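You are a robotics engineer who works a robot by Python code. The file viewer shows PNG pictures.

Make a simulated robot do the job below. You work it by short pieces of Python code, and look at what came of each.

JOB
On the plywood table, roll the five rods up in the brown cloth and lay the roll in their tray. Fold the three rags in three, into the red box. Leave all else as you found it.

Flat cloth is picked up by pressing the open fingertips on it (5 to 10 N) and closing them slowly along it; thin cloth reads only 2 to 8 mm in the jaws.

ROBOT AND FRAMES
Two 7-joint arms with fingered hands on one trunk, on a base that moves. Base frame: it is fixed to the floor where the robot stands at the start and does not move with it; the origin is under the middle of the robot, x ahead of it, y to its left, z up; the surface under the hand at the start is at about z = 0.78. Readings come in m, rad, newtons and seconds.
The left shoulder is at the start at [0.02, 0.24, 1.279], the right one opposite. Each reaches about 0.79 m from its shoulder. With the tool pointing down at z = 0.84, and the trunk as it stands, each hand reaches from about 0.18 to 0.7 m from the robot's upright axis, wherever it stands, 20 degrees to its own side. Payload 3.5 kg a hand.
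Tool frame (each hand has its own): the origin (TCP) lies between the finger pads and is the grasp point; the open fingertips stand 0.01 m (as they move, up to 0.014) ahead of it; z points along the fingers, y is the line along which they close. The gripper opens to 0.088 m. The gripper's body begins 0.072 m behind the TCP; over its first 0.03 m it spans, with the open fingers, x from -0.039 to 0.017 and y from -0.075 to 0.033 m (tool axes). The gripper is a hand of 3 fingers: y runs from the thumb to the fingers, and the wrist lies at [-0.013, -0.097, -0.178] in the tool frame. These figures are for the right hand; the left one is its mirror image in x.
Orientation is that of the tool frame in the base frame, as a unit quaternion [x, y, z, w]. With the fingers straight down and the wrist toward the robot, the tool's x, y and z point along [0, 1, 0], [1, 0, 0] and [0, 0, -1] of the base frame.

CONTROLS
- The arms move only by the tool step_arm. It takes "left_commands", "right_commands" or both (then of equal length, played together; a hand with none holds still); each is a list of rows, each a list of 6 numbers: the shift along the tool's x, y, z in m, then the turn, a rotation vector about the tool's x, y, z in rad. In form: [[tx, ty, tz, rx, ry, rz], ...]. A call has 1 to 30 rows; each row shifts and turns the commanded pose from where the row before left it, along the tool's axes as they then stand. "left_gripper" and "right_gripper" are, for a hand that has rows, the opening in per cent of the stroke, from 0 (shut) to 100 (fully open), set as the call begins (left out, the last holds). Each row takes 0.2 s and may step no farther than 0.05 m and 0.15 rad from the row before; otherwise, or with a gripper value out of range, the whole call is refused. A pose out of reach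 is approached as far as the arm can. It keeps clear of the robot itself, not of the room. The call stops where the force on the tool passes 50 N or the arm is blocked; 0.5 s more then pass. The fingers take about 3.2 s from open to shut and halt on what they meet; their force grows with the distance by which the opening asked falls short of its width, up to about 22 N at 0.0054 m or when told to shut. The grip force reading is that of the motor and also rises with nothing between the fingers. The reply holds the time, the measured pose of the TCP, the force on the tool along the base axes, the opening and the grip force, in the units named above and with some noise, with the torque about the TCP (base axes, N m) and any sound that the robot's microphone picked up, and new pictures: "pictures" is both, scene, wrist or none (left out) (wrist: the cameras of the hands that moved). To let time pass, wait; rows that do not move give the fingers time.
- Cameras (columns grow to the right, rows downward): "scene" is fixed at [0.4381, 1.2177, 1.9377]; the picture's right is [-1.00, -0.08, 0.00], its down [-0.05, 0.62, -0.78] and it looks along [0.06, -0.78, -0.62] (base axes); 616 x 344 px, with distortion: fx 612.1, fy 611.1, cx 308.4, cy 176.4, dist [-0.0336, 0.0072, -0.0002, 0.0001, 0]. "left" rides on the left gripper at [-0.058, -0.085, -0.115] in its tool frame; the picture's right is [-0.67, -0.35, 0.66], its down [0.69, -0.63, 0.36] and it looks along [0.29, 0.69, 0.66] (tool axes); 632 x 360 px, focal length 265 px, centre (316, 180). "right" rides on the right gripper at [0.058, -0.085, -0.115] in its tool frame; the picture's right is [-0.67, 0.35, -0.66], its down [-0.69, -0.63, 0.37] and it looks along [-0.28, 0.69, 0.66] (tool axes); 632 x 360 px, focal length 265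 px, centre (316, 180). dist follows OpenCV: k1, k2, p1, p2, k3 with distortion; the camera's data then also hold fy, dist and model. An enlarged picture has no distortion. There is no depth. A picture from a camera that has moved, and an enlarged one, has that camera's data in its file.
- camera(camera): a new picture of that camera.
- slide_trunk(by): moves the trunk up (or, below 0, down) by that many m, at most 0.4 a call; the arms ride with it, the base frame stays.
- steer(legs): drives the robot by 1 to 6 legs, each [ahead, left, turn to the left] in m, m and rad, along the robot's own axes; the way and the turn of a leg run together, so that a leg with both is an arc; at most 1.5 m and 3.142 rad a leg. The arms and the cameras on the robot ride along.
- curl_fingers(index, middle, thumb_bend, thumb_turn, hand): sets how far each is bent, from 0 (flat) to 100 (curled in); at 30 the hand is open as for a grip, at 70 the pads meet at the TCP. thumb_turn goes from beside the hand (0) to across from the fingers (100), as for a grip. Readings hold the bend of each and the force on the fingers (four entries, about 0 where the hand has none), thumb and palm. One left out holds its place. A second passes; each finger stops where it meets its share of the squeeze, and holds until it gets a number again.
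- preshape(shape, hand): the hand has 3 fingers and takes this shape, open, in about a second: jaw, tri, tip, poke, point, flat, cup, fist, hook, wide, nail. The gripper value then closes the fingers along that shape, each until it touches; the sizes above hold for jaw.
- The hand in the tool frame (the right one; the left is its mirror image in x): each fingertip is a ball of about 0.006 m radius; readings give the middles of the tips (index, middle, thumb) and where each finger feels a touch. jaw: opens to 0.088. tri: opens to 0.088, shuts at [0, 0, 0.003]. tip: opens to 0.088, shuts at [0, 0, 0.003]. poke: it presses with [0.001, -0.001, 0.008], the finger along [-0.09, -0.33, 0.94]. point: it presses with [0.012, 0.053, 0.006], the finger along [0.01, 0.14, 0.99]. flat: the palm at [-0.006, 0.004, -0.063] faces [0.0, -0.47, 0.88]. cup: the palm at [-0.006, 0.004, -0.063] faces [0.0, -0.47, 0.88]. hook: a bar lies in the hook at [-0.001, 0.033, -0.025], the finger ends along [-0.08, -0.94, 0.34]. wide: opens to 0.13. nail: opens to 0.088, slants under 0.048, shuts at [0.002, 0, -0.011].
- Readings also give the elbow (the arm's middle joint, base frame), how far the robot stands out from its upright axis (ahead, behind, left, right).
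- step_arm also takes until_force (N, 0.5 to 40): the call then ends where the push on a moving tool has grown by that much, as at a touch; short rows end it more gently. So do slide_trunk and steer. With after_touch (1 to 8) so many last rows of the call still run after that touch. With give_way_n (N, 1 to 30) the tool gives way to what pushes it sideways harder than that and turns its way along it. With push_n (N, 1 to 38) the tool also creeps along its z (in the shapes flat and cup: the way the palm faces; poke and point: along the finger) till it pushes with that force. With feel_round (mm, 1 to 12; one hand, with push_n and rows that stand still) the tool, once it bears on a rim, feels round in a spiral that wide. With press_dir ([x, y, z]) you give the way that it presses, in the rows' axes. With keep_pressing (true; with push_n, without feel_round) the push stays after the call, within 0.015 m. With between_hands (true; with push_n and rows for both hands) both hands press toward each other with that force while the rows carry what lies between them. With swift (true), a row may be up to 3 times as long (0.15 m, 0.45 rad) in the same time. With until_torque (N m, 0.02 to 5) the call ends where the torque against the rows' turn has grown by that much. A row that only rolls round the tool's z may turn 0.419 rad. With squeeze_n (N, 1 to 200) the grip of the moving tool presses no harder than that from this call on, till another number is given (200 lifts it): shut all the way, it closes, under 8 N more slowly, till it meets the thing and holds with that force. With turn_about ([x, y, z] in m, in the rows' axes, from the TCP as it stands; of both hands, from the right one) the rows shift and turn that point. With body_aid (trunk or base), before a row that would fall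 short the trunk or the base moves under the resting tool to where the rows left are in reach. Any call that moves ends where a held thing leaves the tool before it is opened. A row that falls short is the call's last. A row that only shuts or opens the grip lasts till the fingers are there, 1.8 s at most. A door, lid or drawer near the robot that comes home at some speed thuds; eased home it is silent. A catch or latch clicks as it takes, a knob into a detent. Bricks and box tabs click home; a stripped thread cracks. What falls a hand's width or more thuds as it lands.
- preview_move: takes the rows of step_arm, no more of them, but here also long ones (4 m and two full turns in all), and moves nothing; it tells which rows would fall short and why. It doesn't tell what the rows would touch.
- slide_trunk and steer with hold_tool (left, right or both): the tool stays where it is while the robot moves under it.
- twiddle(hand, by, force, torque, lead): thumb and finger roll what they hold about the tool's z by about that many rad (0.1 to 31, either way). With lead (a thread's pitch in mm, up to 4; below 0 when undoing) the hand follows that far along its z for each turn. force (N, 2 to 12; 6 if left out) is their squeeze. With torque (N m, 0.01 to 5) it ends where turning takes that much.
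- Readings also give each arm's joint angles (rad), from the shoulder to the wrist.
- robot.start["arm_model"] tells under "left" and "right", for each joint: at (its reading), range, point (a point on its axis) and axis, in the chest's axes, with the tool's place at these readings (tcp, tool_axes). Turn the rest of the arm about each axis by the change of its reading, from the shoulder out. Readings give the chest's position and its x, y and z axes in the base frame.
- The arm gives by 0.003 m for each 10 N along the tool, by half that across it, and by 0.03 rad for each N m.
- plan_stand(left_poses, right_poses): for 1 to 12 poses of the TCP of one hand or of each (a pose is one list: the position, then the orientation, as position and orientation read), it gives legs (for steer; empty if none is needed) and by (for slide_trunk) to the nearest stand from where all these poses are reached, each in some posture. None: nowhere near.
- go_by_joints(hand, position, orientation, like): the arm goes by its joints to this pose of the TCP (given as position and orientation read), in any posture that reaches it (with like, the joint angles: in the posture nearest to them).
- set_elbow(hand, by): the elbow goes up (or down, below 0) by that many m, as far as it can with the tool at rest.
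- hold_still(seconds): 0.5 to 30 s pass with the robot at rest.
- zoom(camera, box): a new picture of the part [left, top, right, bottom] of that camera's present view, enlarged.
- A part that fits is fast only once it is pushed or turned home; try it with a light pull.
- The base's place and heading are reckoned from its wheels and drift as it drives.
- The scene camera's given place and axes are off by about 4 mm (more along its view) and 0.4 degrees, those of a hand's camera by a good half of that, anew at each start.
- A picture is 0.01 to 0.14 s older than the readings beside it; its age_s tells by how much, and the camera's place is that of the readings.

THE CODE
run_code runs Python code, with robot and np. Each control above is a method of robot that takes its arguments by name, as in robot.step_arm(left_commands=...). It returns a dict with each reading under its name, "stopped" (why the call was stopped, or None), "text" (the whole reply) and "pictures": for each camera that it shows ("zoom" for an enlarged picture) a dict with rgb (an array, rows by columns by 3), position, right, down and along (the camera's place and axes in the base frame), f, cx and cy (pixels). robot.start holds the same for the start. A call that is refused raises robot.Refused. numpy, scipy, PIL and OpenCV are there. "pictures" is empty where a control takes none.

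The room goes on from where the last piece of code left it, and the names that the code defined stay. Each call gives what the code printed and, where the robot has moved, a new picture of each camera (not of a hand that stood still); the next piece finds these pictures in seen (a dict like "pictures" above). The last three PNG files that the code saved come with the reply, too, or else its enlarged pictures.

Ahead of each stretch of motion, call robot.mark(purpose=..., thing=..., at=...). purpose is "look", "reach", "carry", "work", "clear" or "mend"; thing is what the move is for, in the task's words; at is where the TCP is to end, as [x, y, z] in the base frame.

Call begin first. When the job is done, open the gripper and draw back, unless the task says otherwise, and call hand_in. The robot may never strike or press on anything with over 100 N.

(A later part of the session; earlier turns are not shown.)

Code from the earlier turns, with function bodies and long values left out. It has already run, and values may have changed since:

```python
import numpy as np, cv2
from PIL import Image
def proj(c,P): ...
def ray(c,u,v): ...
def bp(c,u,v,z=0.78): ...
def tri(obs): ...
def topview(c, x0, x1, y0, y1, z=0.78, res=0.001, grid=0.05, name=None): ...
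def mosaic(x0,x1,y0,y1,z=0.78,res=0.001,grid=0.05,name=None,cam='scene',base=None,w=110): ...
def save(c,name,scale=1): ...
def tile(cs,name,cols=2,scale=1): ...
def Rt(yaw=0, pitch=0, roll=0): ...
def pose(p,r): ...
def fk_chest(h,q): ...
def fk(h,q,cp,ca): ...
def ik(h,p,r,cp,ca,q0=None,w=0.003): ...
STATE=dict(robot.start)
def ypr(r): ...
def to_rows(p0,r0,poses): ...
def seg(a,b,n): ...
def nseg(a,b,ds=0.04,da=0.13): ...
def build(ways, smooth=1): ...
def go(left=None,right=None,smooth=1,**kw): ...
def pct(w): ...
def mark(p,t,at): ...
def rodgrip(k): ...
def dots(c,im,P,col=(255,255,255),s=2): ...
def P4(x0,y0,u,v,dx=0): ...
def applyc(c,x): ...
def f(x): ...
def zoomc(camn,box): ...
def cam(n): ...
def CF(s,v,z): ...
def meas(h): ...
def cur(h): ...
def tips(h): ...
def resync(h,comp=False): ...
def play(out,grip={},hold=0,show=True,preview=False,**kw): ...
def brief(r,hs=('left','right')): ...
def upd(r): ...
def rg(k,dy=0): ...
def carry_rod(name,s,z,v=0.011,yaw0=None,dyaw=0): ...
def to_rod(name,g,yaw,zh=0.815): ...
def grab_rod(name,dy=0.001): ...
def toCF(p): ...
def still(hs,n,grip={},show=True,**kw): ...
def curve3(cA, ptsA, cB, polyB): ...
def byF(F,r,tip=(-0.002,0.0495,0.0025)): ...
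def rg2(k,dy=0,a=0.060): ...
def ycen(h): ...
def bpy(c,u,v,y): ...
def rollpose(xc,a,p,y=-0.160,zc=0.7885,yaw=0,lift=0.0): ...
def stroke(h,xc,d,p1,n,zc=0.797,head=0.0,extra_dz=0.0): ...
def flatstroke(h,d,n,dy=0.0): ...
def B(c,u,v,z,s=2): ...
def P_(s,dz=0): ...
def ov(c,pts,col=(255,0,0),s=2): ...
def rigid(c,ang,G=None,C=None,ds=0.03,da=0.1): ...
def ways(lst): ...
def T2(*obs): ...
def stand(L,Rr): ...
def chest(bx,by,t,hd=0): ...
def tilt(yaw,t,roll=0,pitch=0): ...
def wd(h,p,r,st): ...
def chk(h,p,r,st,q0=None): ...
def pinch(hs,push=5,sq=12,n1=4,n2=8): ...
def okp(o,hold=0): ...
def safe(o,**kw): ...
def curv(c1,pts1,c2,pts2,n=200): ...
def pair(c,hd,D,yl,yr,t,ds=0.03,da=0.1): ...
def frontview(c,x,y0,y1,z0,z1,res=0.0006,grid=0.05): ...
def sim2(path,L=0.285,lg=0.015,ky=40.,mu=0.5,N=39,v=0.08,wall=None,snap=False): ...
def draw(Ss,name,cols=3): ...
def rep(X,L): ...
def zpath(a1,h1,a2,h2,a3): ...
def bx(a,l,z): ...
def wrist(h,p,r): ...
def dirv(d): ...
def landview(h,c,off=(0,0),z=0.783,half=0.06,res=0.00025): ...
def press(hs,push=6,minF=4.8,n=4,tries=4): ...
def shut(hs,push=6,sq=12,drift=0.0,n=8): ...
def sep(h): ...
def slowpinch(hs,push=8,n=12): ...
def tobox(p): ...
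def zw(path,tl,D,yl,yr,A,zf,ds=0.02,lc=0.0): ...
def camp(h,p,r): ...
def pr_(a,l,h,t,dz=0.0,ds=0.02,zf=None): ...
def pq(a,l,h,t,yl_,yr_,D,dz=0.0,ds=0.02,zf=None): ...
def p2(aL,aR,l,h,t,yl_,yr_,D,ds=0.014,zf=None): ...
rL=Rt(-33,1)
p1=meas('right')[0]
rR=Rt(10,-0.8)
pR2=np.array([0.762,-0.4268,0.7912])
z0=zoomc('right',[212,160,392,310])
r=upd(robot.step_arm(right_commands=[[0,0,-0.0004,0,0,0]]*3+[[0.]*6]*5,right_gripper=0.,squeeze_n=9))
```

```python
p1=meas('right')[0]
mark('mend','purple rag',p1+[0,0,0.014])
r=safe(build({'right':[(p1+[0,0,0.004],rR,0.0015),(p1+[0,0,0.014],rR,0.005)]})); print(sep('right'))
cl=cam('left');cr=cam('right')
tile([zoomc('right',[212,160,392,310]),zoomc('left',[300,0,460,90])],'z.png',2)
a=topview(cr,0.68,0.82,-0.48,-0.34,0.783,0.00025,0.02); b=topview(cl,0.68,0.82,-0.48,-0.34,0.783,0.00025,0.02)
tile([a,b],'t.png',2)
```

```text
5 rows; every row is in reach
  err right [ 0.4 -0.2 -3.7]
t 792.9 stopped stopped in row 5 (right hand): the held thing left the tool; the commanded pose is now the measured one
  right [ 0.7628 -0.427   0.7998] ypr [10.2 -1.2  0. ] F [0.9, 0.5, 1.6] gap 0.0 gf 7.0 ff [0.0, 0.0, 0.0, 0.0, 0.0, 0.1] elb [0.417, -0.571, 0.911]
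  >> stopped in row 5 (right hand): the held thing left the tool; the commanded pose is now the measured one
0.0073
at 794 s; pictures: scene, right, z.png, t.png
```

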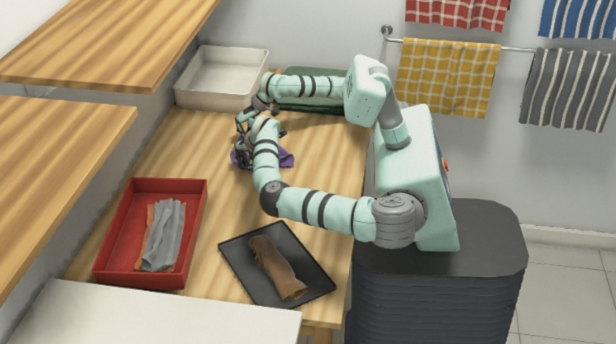

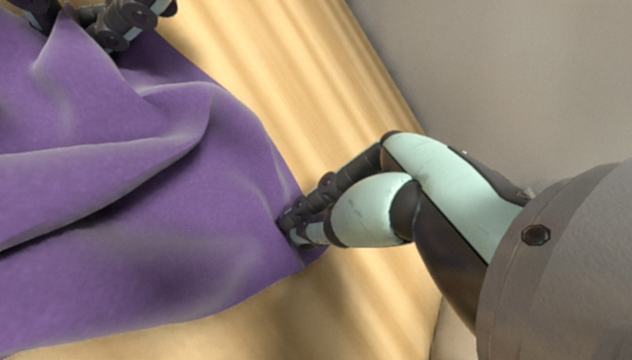

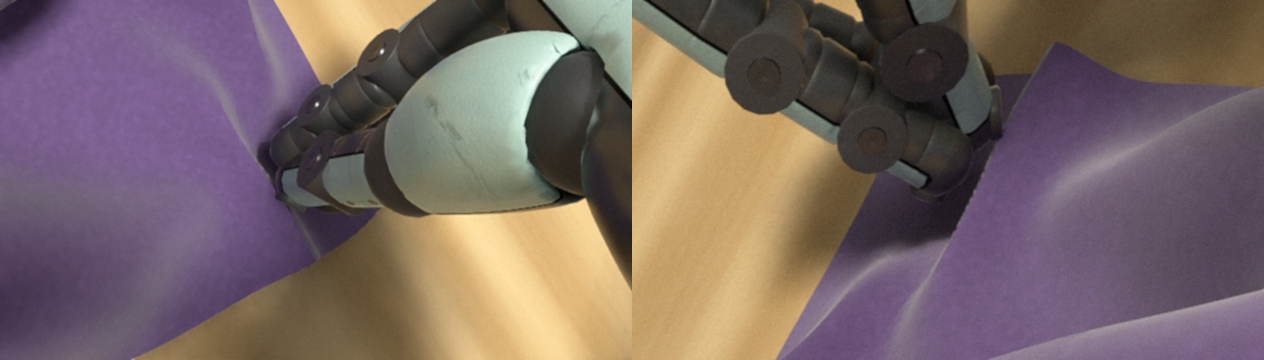

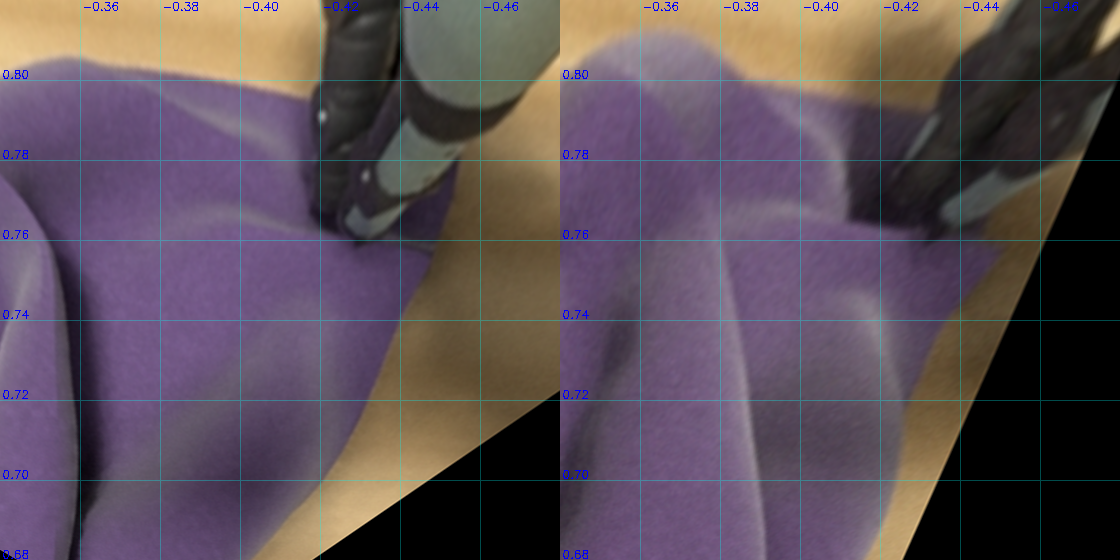

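```python
p1=meas('right')[0]; rR=Rt(2,0.7); pR2=np.array([0.758,-0.4265,0.7912])
mark('mend','purple rag',pR2)
r=safe(build({'right':[(pR2+[0,0,0.015],rR,0.0016),(pR2,rR,0.006)]}),grip={'right':pct(0.036)})
r=slowpinch('right',push=7,n=14)
tile([zoomc('right',[212,160,392,310]),zoomc('left',[300,0,460,90])],'z.png',2)
```

```text
9 rows; every row is in reach
  err right [-0.3  0.1  0.6]
t 795.9 stopped None
  right [ 0.7577 -0.4264  0.7918] ypr [ 2.3  0.8 -0.3] F [1.0, 0.0, 1.3] gap 0.0338 gf 0.1 ff [0.0, 0.1, 0.0, 0.0, 0.0, 0.0] elb [0.408, -0.5741, 0.91]
  press 0 [0.7906] [4.67] [[0.1, 0.0, 0.0, 0.0, 0.1, 0.0]]
  press 1 [0.791] [7.46] [[0.1, 0.1, 0.0, 0.0, 0.0, 0.1]]
t 802.7 stopped None
  right [ 0.7579 -0.4262  0.7922] ypr [ 2.3  0.9 -0.3] F [-0.3, -0.64, 7.33] gap 0.0 gf 6.8 ff [0.1, 0.0, 0.0, 0.0, 0.0, 0.0] elb [0.409, -0.574, 0.91]
  sep [0.012]
at 803 s; pictures: scene, right, z.png
```

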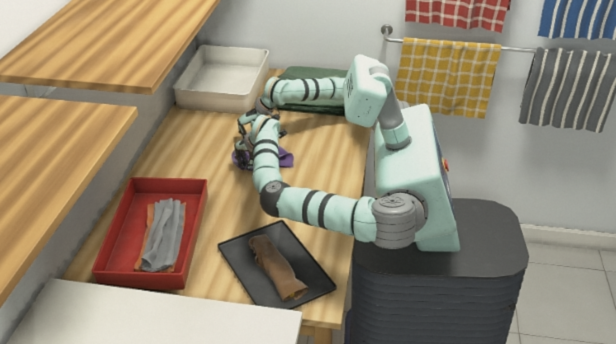

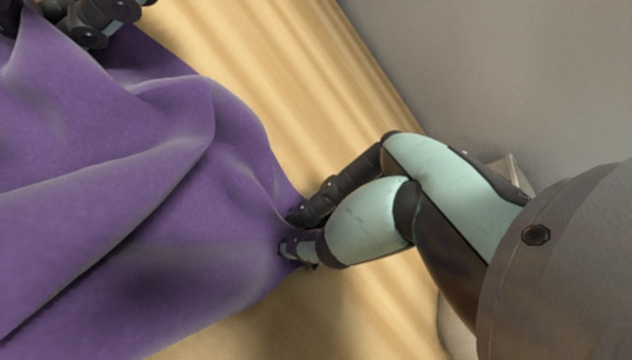

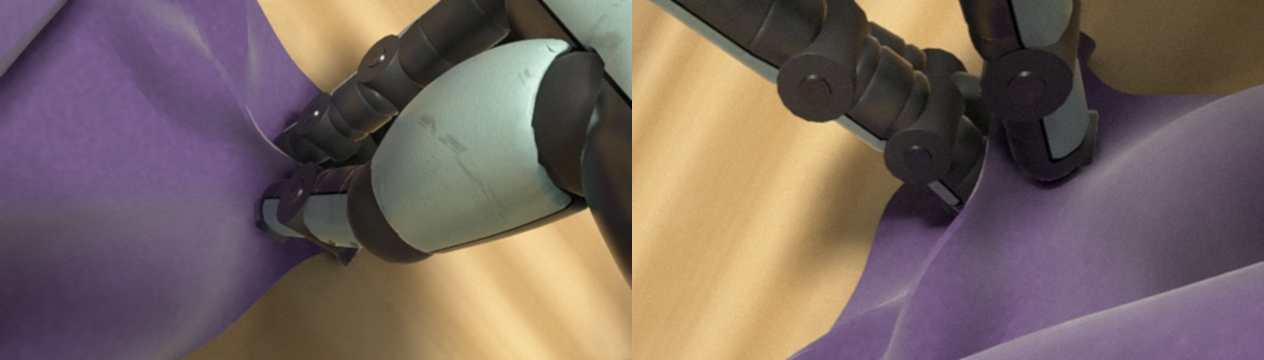

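```python
pl,pr=meas('left')[0],meas('right')[0]
o=build({'left':[(pl+[0,0.001,0.016],rL,0.008),(np.array([0.735,-0.26,0.86]),Rt(-33,1),0.02),(np.array([0.715,-0.20,0.965]),tilt(-33,10),0.03)],
         'right':[(pr+[0,0,0.016],rR,0.008),(np.array([0.745,-0.415,0.86]),Rt(10,1),0.02),(np.array([0.715,-0.37,0.965]),tilt(22,10),0.03)]})
mark('work','purple rag',[0.715,-0.20,0.965])
r=safe(o); print(sep('left'),sep('right'))
if not r['stopped']:
    mark('work','purple rag',[0.715,-0.20,1.05])
    r=upd(robot.slide_trunk(by=0.088)); brief(r); resync('left'); resync('right')
cr=cam('right');cl=cam('left')
tile([cl,cr],'lr.png',1,2)
```

```text
11 rows; every row is in reach
  err left [0.2 0.3 2.7]
  err right [0.6 0.1 0.1]
t 805.4 stopped None
  left [ 0.7152 -0.1997  0.9677] ypr [-33.3   8.3   5.3] F [1.0, 0.1, -1.7] gap 0.0 gf 6.8 ff [0.1, 0.0, 0.0, 0.0, 0.0, 0.0] elb [0.617, 0.14, 1.05]
  right [ 0.7156 -0.3699  0.9651] ypr [21.7  9.1 -3.4] F [1.8, -0.2, -1.1] gap 0.0 gf 7.2 ff [0.0, 0.1, 0.0, 0.1, 0.0, 0.0] elb [0.405, -0.584, 0.996]
0.0135 0.0123
t 807.1 stopped None
  left [ 0.7177 -0.2007  1.0535] ypr [-33.3   8.    5.6] F [0.0, -0.8, -0.8] gap 0.0 gf 6.9 ff [0.0, 0.0, 0.0, 0.0, 0.0, 0.0] elb [0.573, 0.143, 1.161]
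  right [ 0.7172 -0.3709  1.0504] ypr [22.2  9.2 -3.5] F [1.2, -0.9, 0.1] gap 0.0 gf 7.3 ff [0.0, 0.1, 0.0, 0.0, 0.0, 0.0] elb [0.373, -0.579, 1.133]
at 807 s; pictures: scene, right, left, lr.png
```

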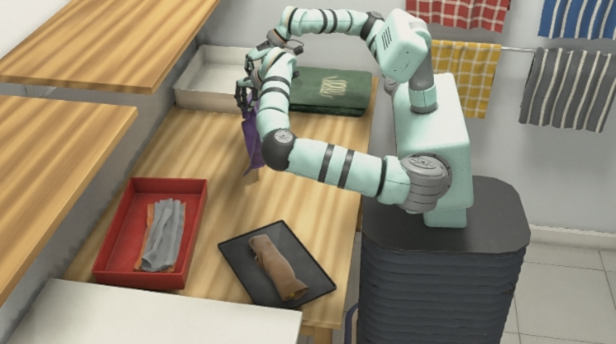

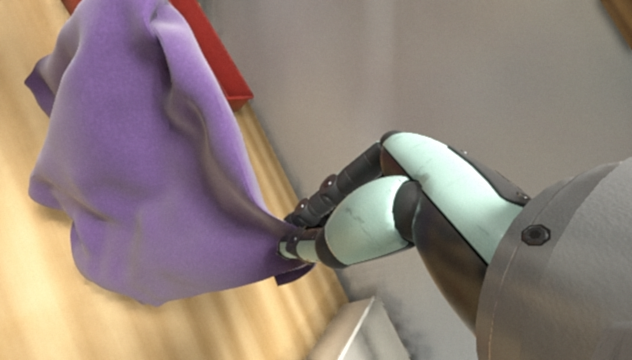

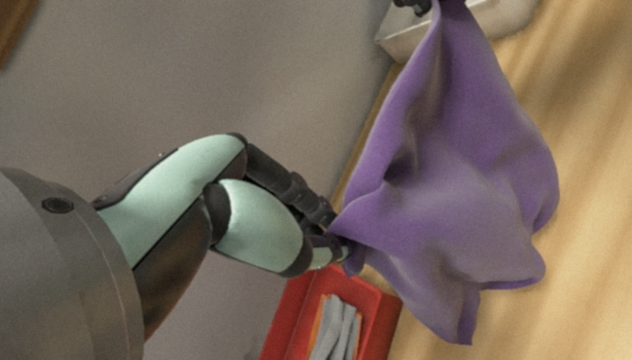

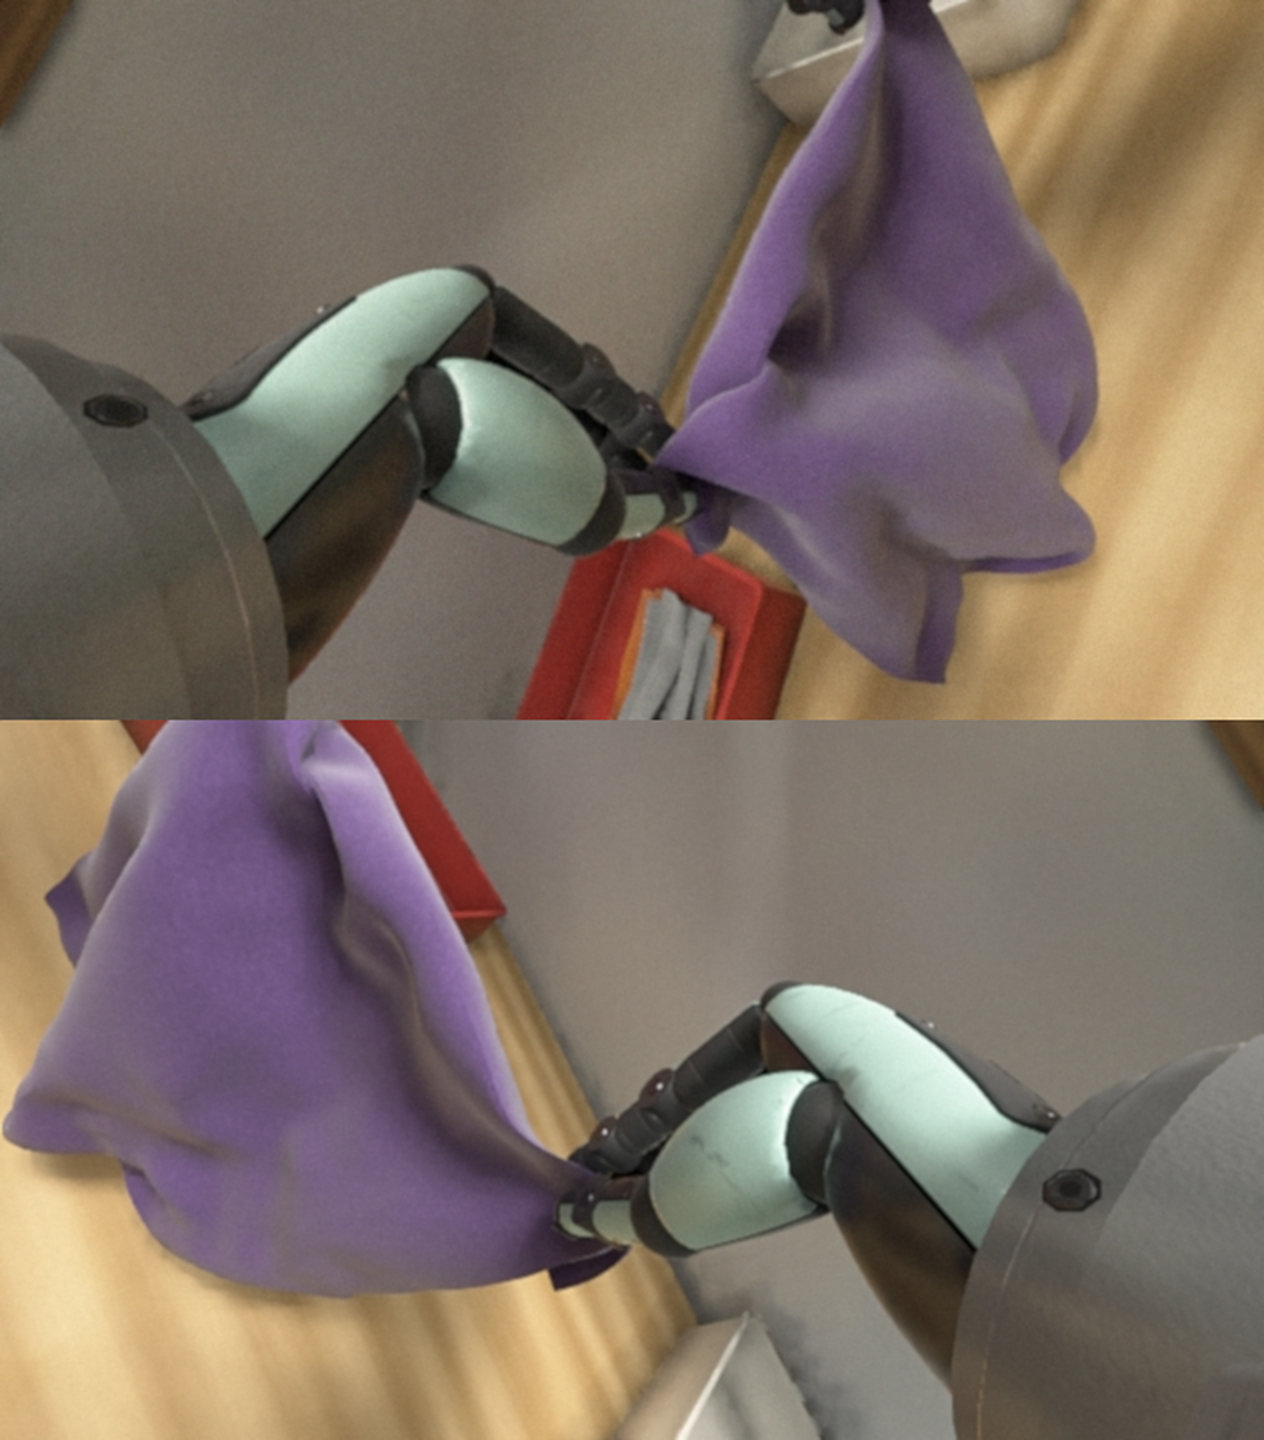

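```python
W=[pair([0.73,-0.265,1.11],0,0.19,-33,28,18,0.02)]
print([wrist(h,*W[0][h][:2]).round(3) for h in W[0]])
mark('work','purple rag',W[-1]['left'][0])
r=safe(build(ways(W))); print(sep('left'),sep('right'))
cr=cam('right');cl=cam('left');cs=cam('scene')
tile([cl,cr],'lr.png',1,2)
a=frontview(cr,0.725,-0.47,-0.08,0.78,1.16); b=frontview(cl,0.725,-0.47,-0.08,0.78,1.16)
u,v=proj(cs,np.array([0.73,-0.265,0.97]))
tile([a,b,zoomc('scene',[u-80,v-55,u+80,v+55])],'t.png',2,1)
```

```text
[array([ 0.604, -0.106,  1.256]), array([ 0.599, -0.417,  1.255])]
4 rows; every row is in reach
  err left [-2.4  0.2  2.5]
  err right [-2.   1.2  2.4]
t 809.0 stopped None
  left [ 0.7276 -0.1698  1.1125] ypr [-34.4  15.3  10.1] F [-0.2, -3.7, -1.8] gap 0.0 gf 7.0 ff [0.1, 0.1, 0.0, 0.0, 0.1, 0.0] elb [0.569, 0.172, 1.187]
  right [ 0.728  -0.3588  1.1124] ypr [28.8 15.8 -8.6] F [0.2, 1.7, -1.0] gap 0.0 gf 7.0 ff [0.1, 0.1, 0.0, 0.0, 0.0, 0.1] elb [0.387, -0.573, 1.138]
0.0122 0.0128
at 811 s; pictures: scene, right, left, lr.png, t.png
```

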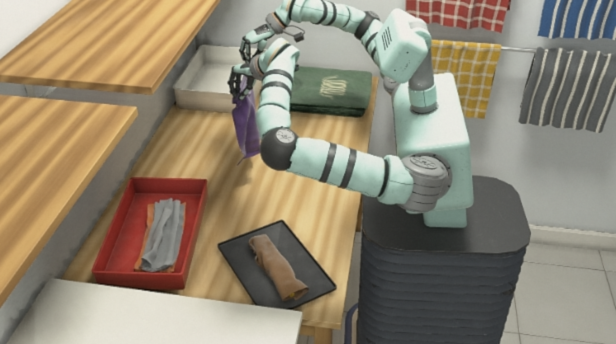

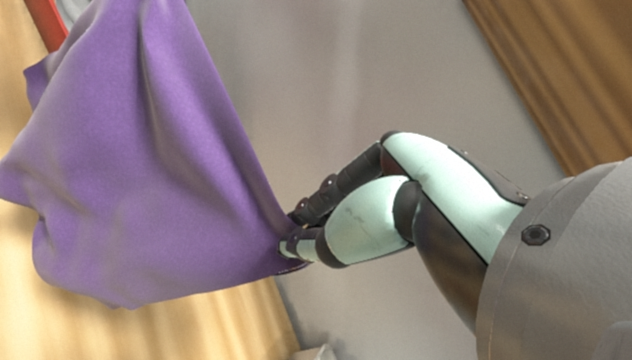

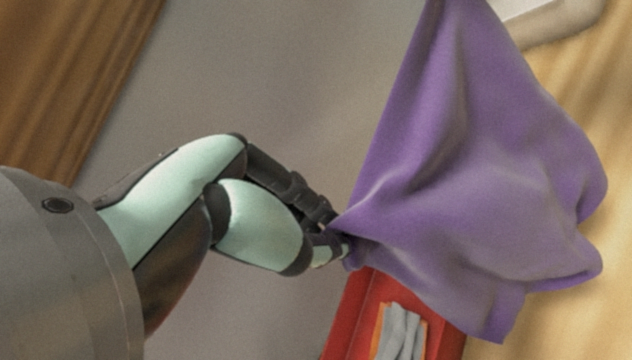

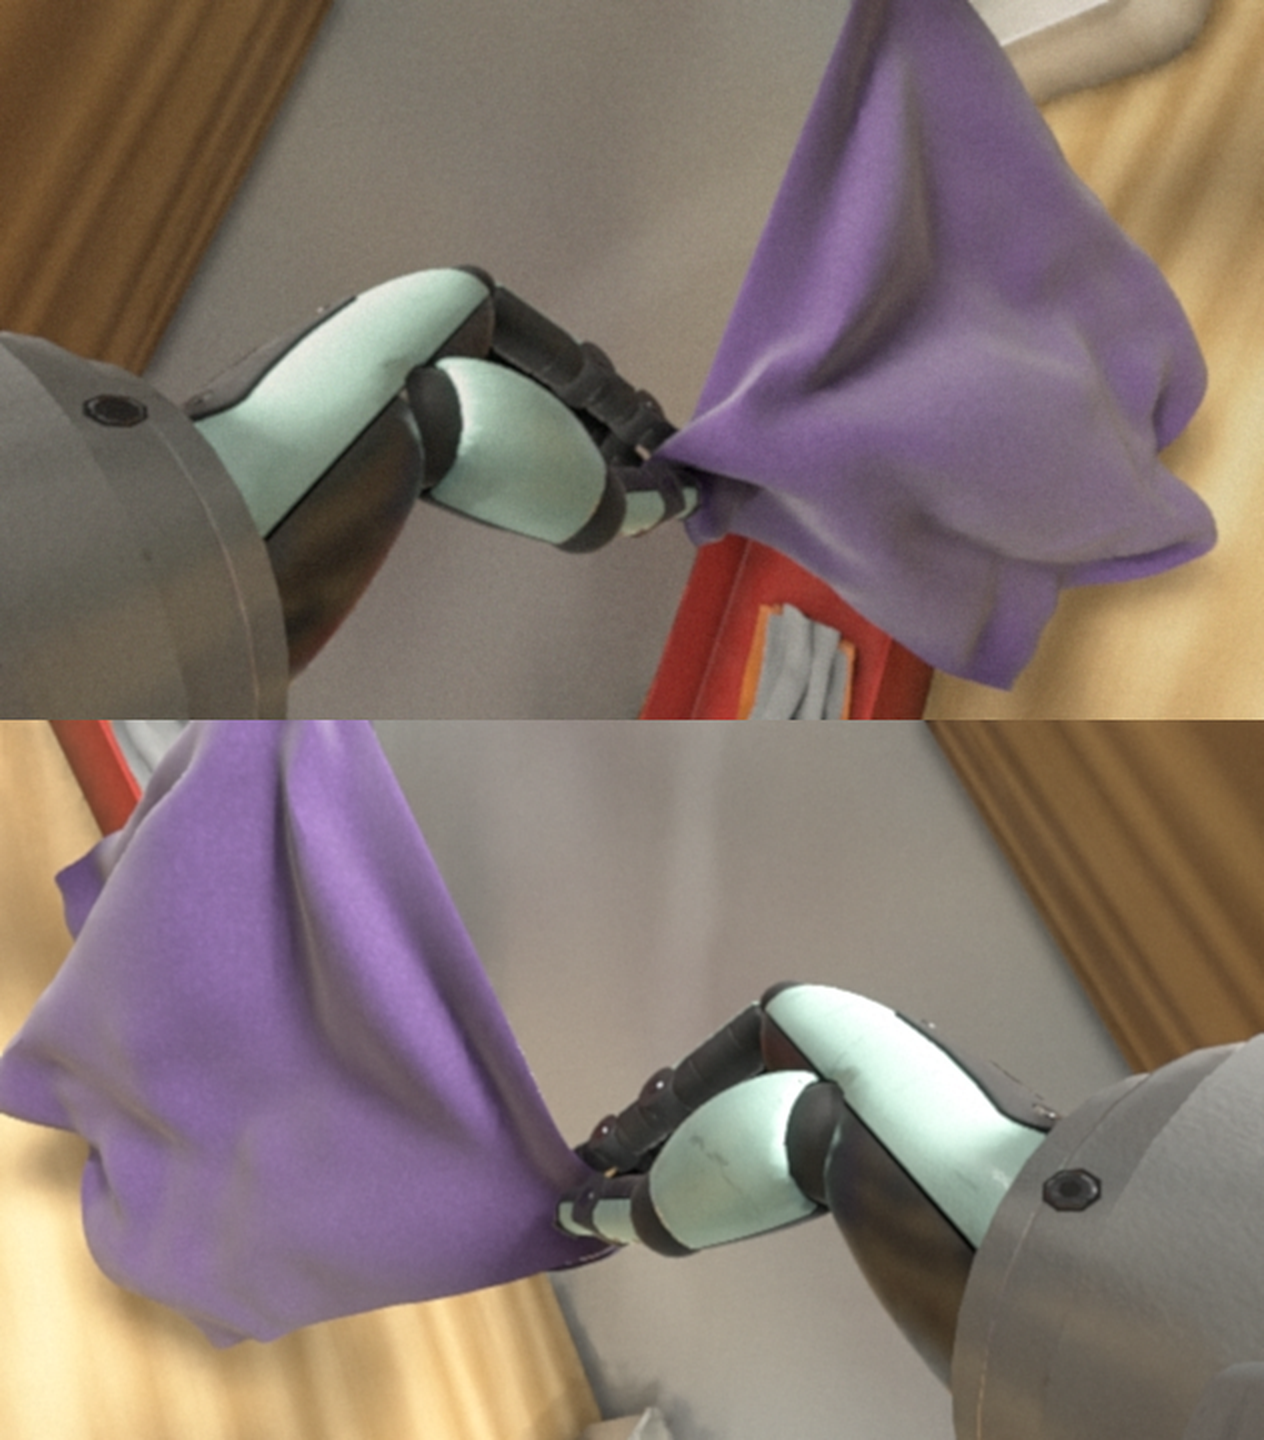

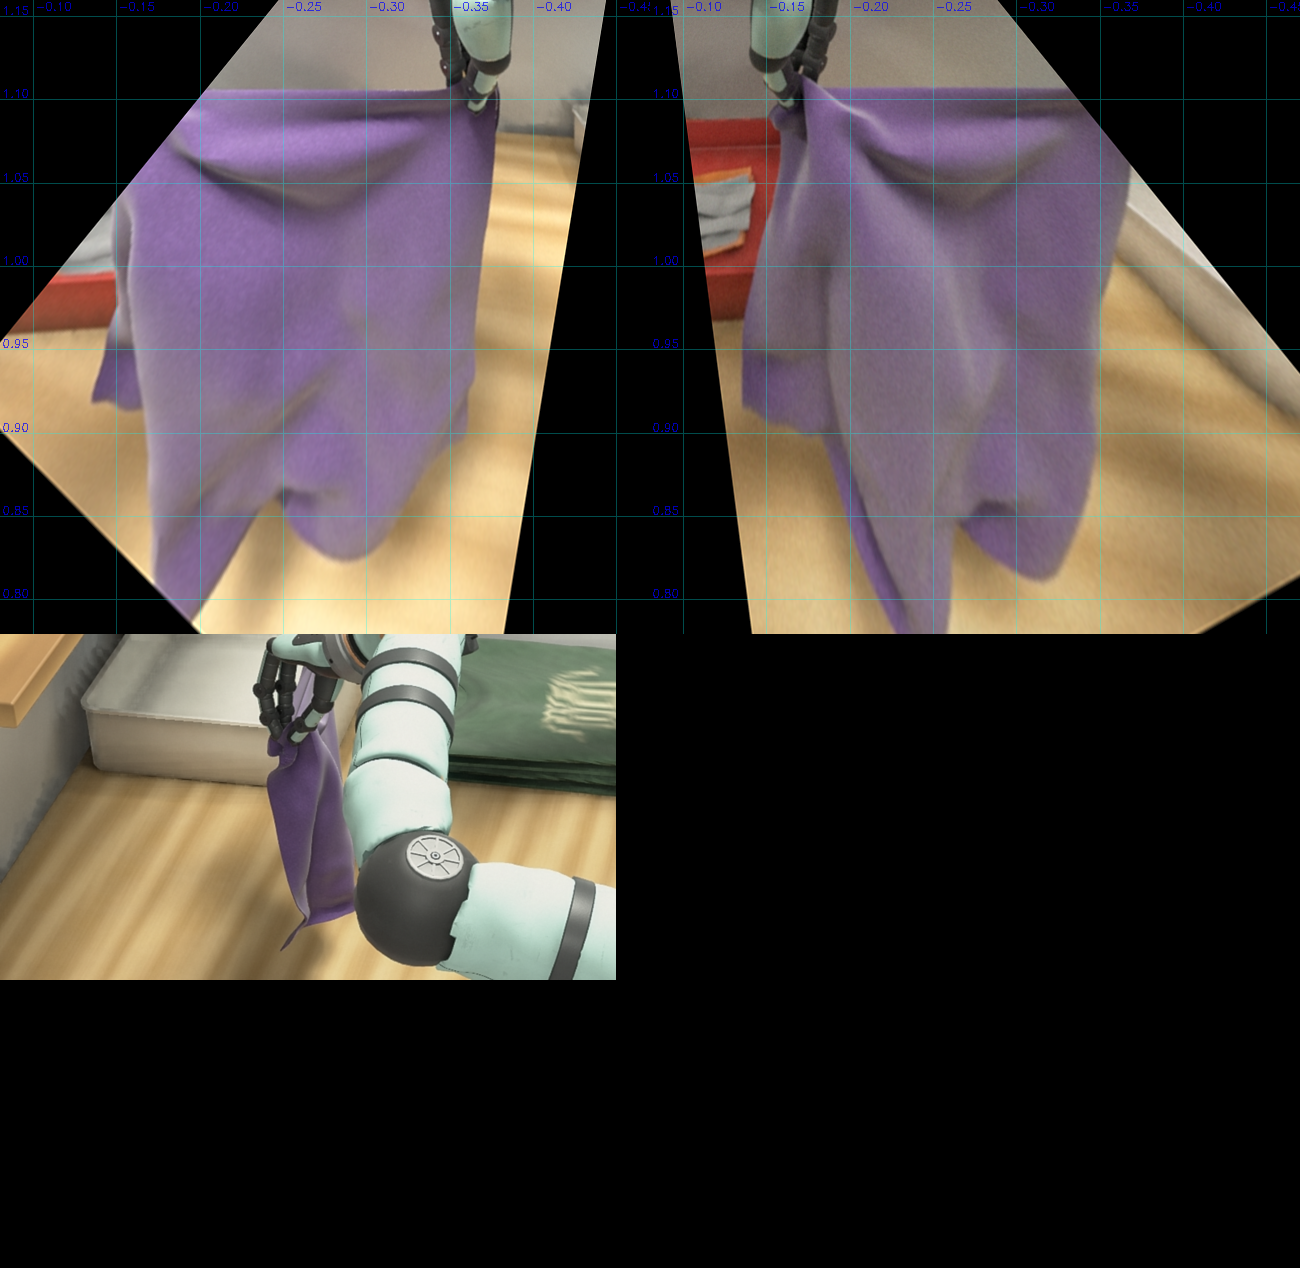

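```python
DP=0.182
W=[pair([0.745,-0.262,1.055],0,DP,-34,32,14,0.025),pair([0.70,-0.255,0.975],0,DP,-36,42,8,0.025),pair([0.60,-0.245,0.87],0,DP,-40,55,-7,0.025),pair([0.495,-0.24,0.828],0,DP,-42,64,-20,0.025)]
for w in W: print([wrist(h,*w[h][:2]).round(3) for h in w])
mark('work','purple rag',W[-1]['left'][0])
r=safe(build(ways(W))); print(sep('left'),sep('right'))
cr=cam('right');cl=cam('left');cs=cam('scene')
tile([cl,cr],'lr.png',1,2)
mosaic(0.40,0.85,-0.50,-0.02,0.783,0.0006,0.05,'m.png')
```

```text
[array([ 0.631, -0.106,  1.21 ]), array([ 0.629, -0.415,  1.209])]
[array([ 0.605, -0.096,  1.141]), array([ 0.612, -0.421,  1.142])]
[array([ 0.556, -0.082,  1.055]), array([ 0.577, -0.423,  1.052])]
[array([ 0.496, -0.074,  1.017]), array([ 0.527, -0.424,  1.006])]
18 rows; every row is in reach
  err left [-2.  -0.5  0.9]
  err right [-0.1 -1.3 -0.9]
t 815.2 stopped None
  left [ 0.493  -0.1495  0.8289] ypr [-43.9 -14.  -13.8] F [0.5, -3.0, 1.1] gap 0.0 gf 6.8 ff [0.1, 0.0, 0.0, 0.0, 0.0, 0.1] elb [0.565, 0.205, 1.016]
  right [ 0.4949 -0.3323  0.8271] ypr [65.5 -8.6 17.9] F [0.5, 3.3, 0.9] gap 0.0 gf 7.0 ff [0.1, 0.0, 0.0, 0.0, 0.0, 0.0] elb [0.311, -0.597, 1.092]
0.012 0.0134
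at 815 s; pictures: scene, right, left, lr.png, m.png
```

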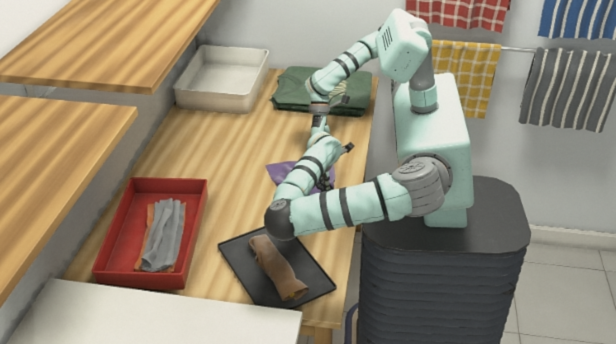

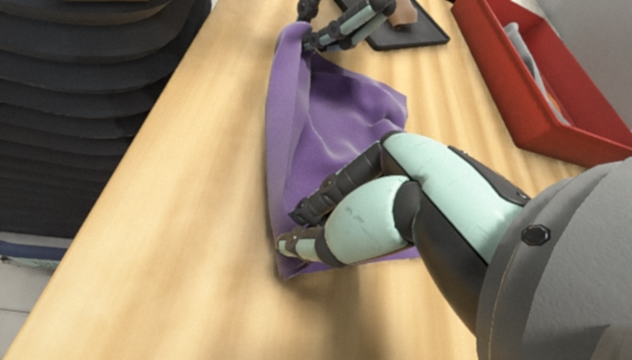

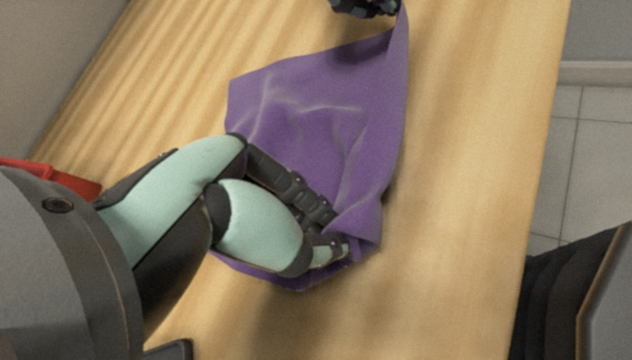

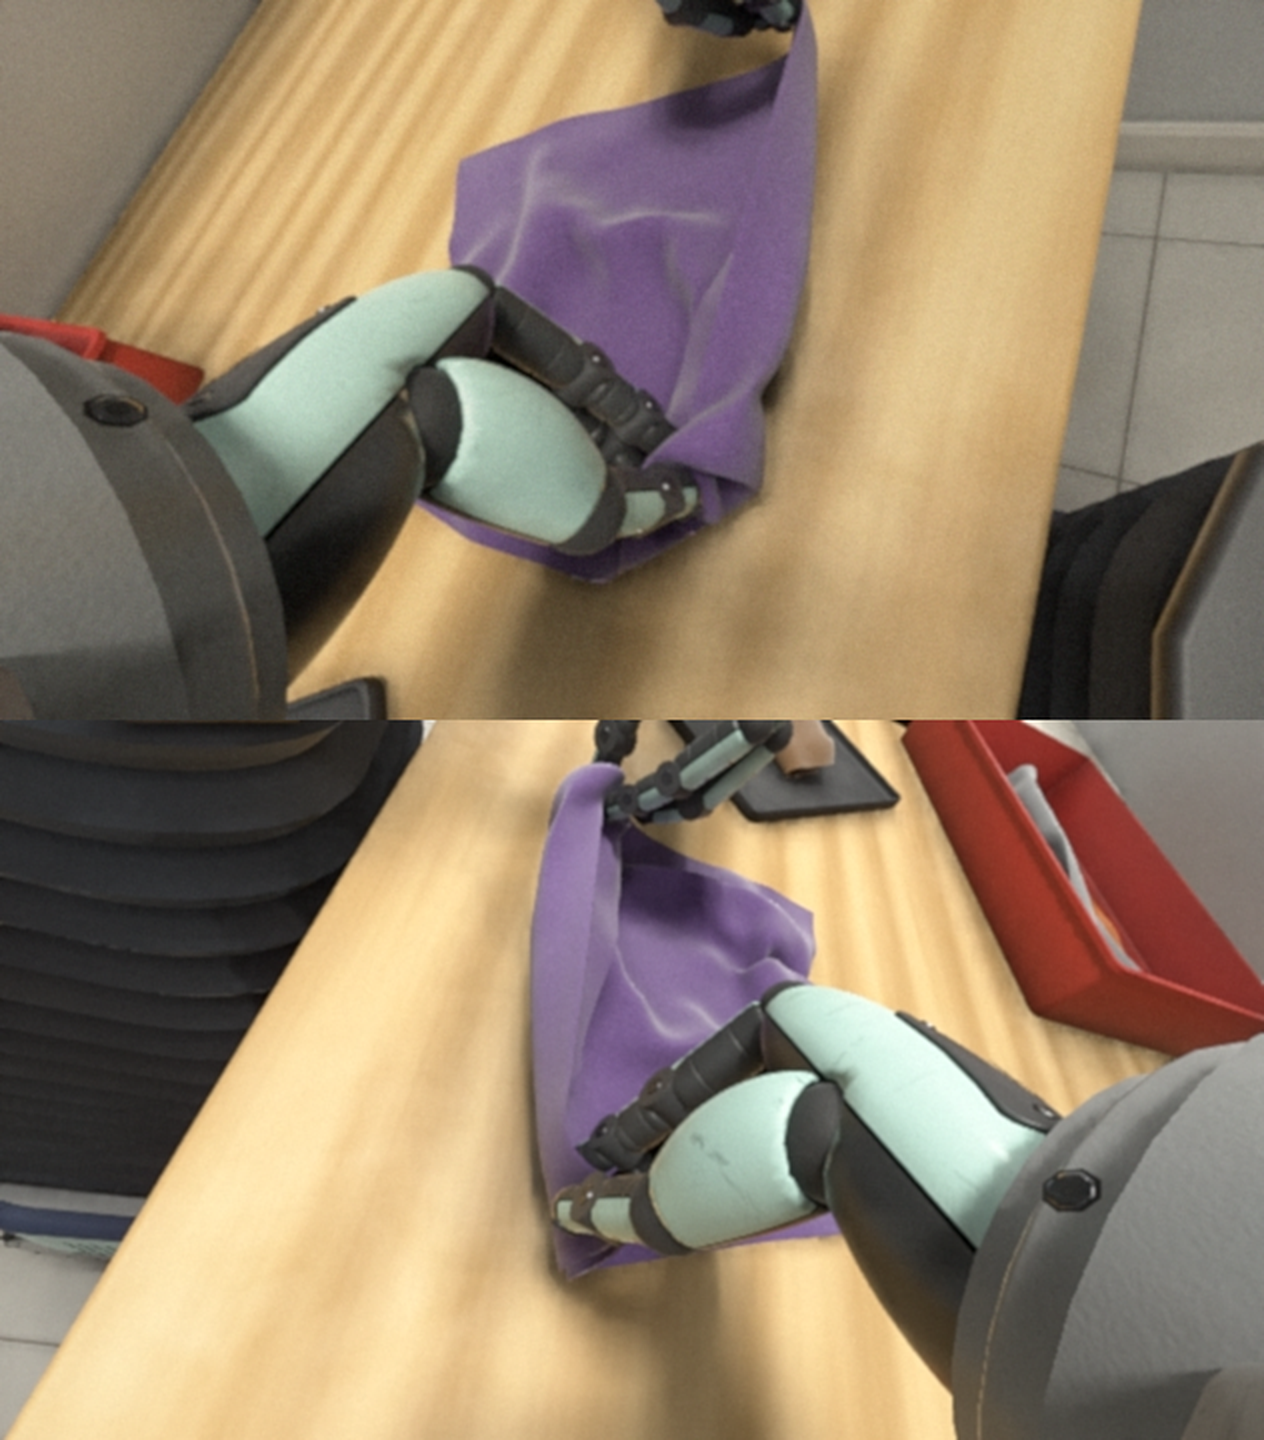

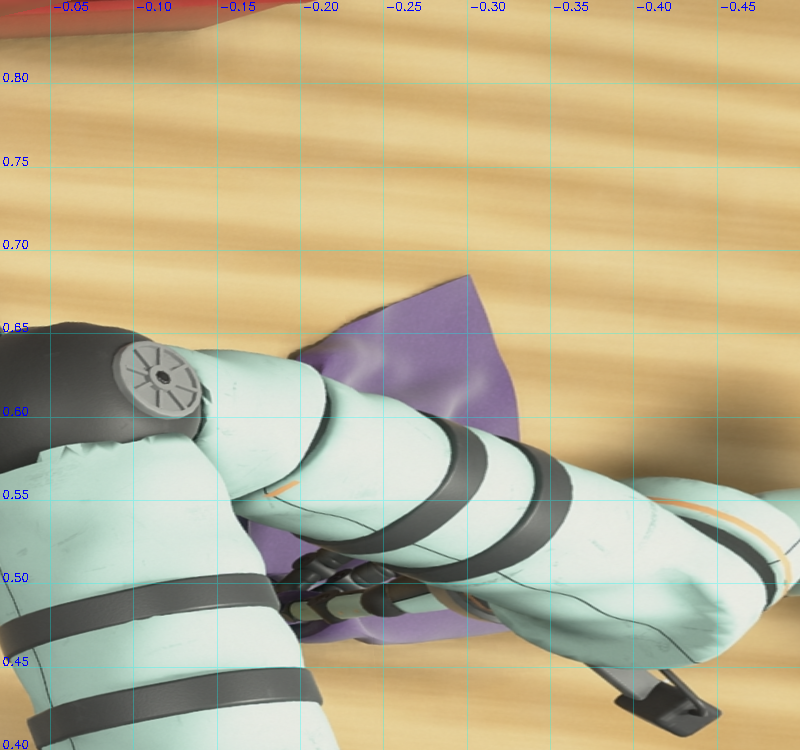

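```python
(p0,r0),(p1,r1)=cur('left'),cur('right')
mark('clear','purple rag',p0+[0.02,0,0.06])
r=safe(build({'left':[(p0+[0,-0.003,0],r0,0.001)],'right':[(p1+[0,0.003,0],r1,0.001)]}),grip={'left':pct(0.036),'right':pct(0.036)},hold=3)
r=safe(build({'left':[(p0+[0.008,0,0.035],r0,0.014),(p0+[0.03,0.01,0.075],tilt(-40,-10),0.018)],'right':[(p1+[0.008,0,0.035],r1,0.014),(p1+[0.035,0,0.075],tilt(52,-10),0.018)]}))
cr=cam('right');cl=cam('left');cs=cam('scene')
tile([cl,cr],'lr.png',1,2)
a=topview(cl,0.42,0.74,-0.40,-0.06,0.784,0.0005,0.02); b=topview(cr,0.42,0.74,-0.40,-0.06,0.784,0.0005,0.02)
tile([a,b],'t.png',2)
```

```text
3 rows; every row is in reach
  err left [-1.1 -0.1  0.8]
  err right [ 0.5 -2.3 -0.9]
t 817.3 stopped None
  left [ 0.4939 -0.1521  0.8288] ypr [-43.9 -14.  -13.8] F [0.69, 0.4, -0.25] gap 0.0352 gf 0.0 ff [0.0, 0.0, 0.1, 0.1, 0.0, 0.0] elb [0.565, 0.203, 1.016]
  right [ 0.4955 -0.3303  0.8271] ypr [65.5 -8.6 18. ] F [0.44, -0.79, 0.88] gap 0.0352 gf 0.0 ff [0.0, 0.0, 0.1, 0.0, 0.0, 0.1] elb [0.312, -0.597, 1.09]
6 rows; every row is in reach
  err left [-1.   0.1  0.7]
  err right [ 1.4  0.6 -0.2]
t 819.1 stopped None
  left [ 0.524  -0.1389  0.9037] ypr [-40.6  -7.2  -6.3] F [0.2, -0.6, -0.2] gap 0.0352 gf 0.0 ff [0.0, 0.0, 0.0, 0.0, 0.1, 0.0] elb [0.577, 0.208, 1.089]
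  right [ 0.5314 -0.3304  0.9028] ypr [52.4 -6.1  8. ] F [1.3, -0.8, -0.2] gap 0.0352 gf 0.0 ff [0.1, 0.1, 0.0, 0.1, 0.0, 0.0] elb [0.306, -0.564, 1.224]
at 819 s; pictures: scene, right, left, lr.png, t.png
```

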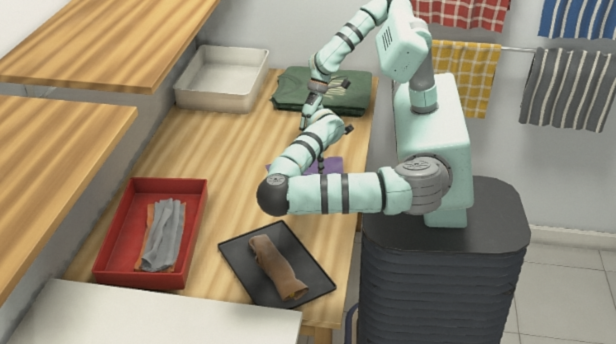

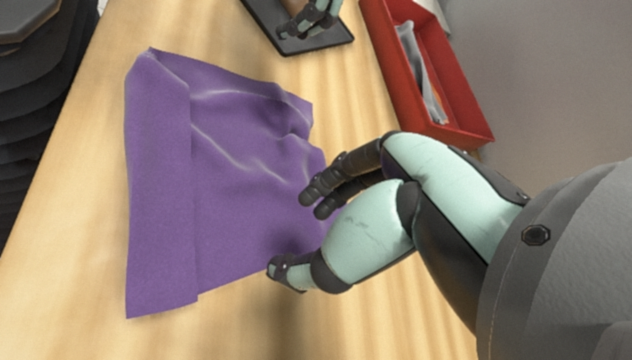

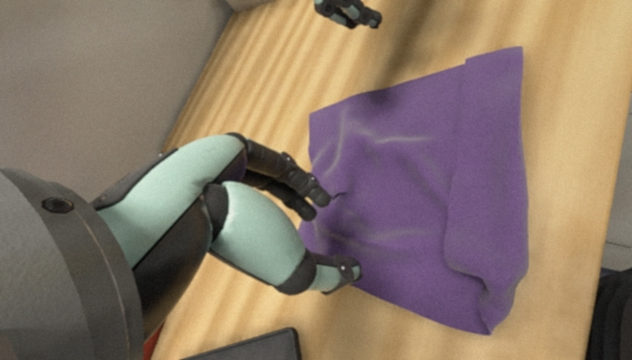

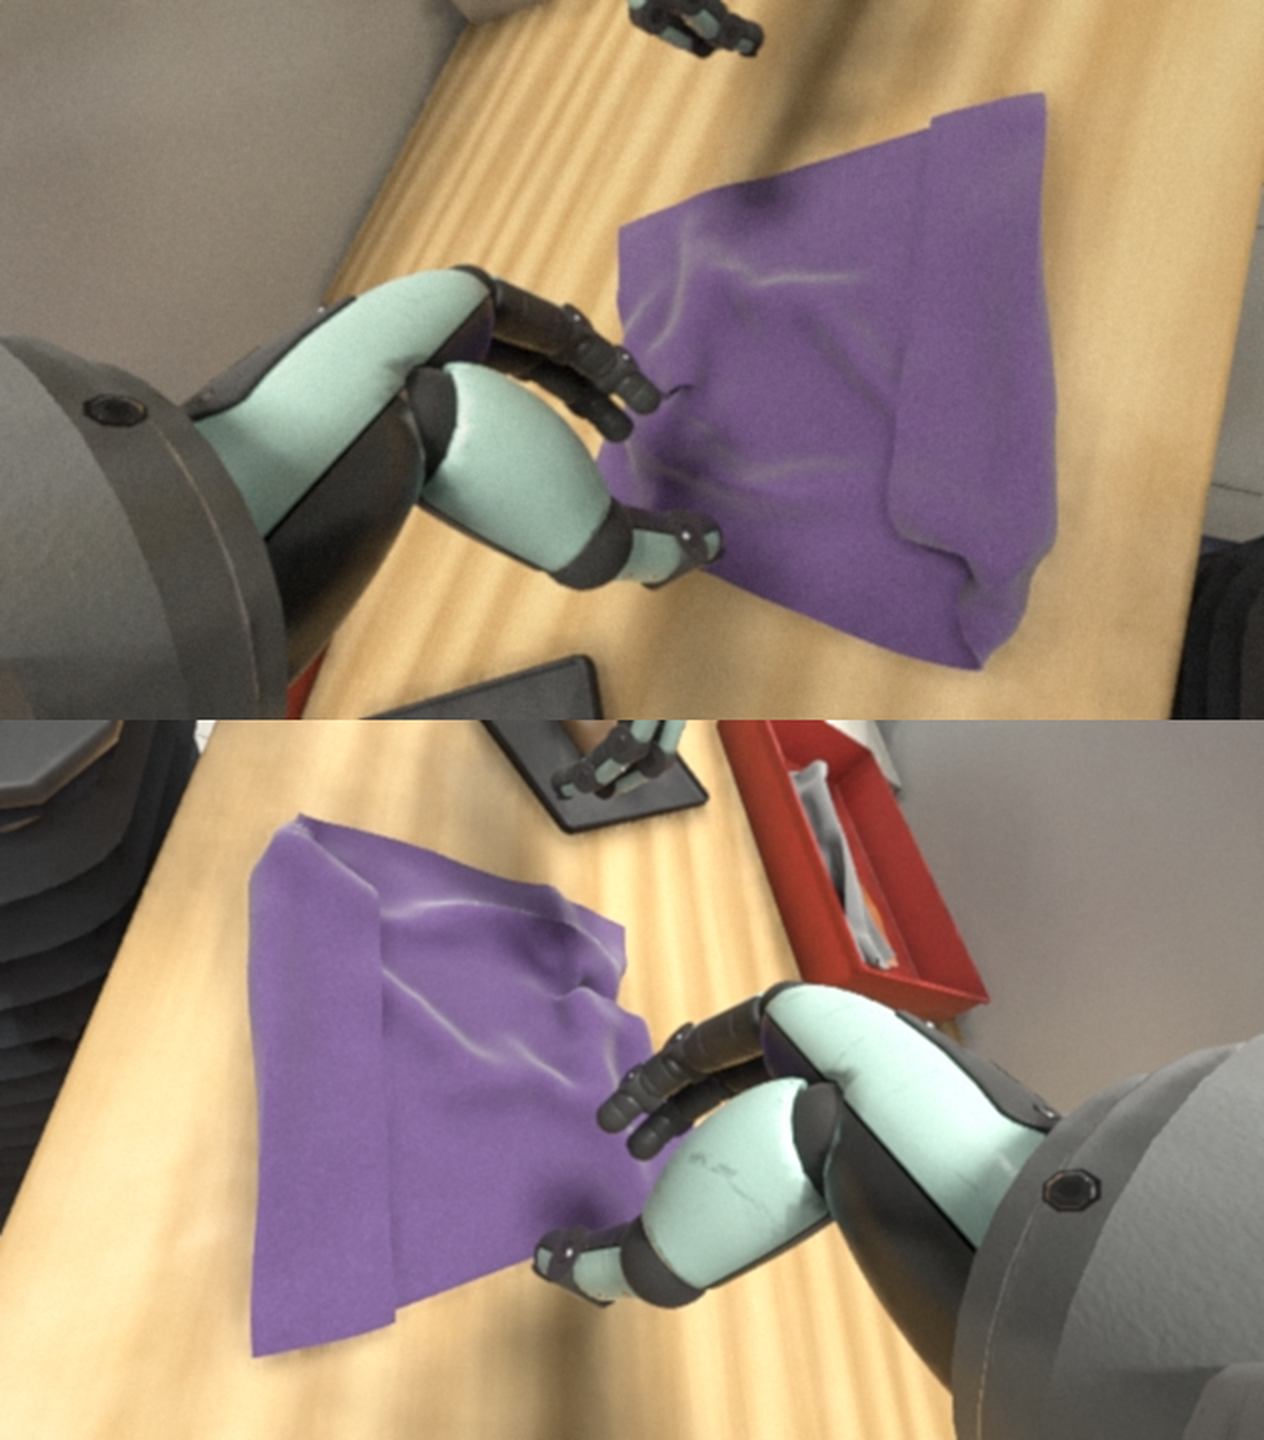

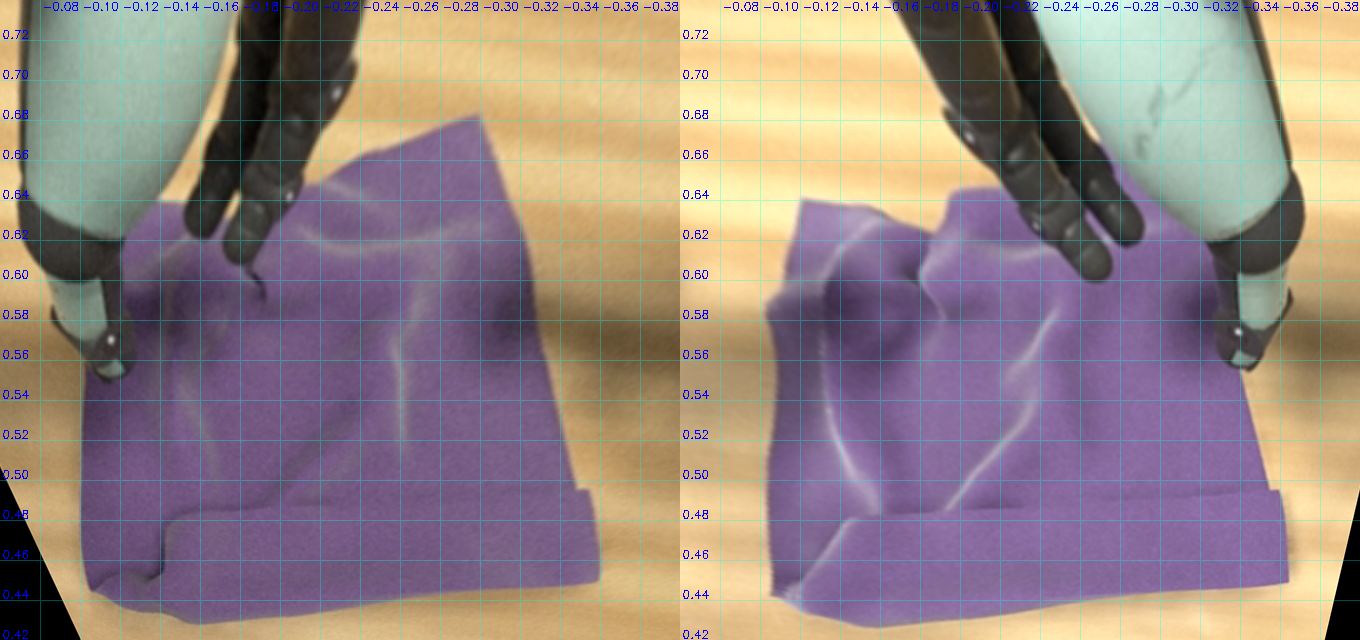

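```python
cl=cam('left');cr=cam('right')
a=mosaic(0.38,0.76,-0.45,-0.02,0.782,0.0006,0.05)
b=topview(cl,0.38,0.76,-0.45,-0.02,0.782,0.0006);c=topview(cr,0.38,0.76,-0.45,-0.02,0.782,0.0006)
Image.fromarray(a).save('a.png'); tile([b,c],'b.png'); tile([cl,cr],'c.png')
for h in ['left','right']: print(h,meas(h)[0],ypr(meas(h)[1]))
```

```text
left [ 0.524  -0.1389  0.9037] [-40.5568  -7.1948  -6.2952]
right [ 0.5314 -0.3304  0.9028] [52.3575 -6.1212  7.9826]
at 819 s; pictures: a.png, b.png, c.png
```

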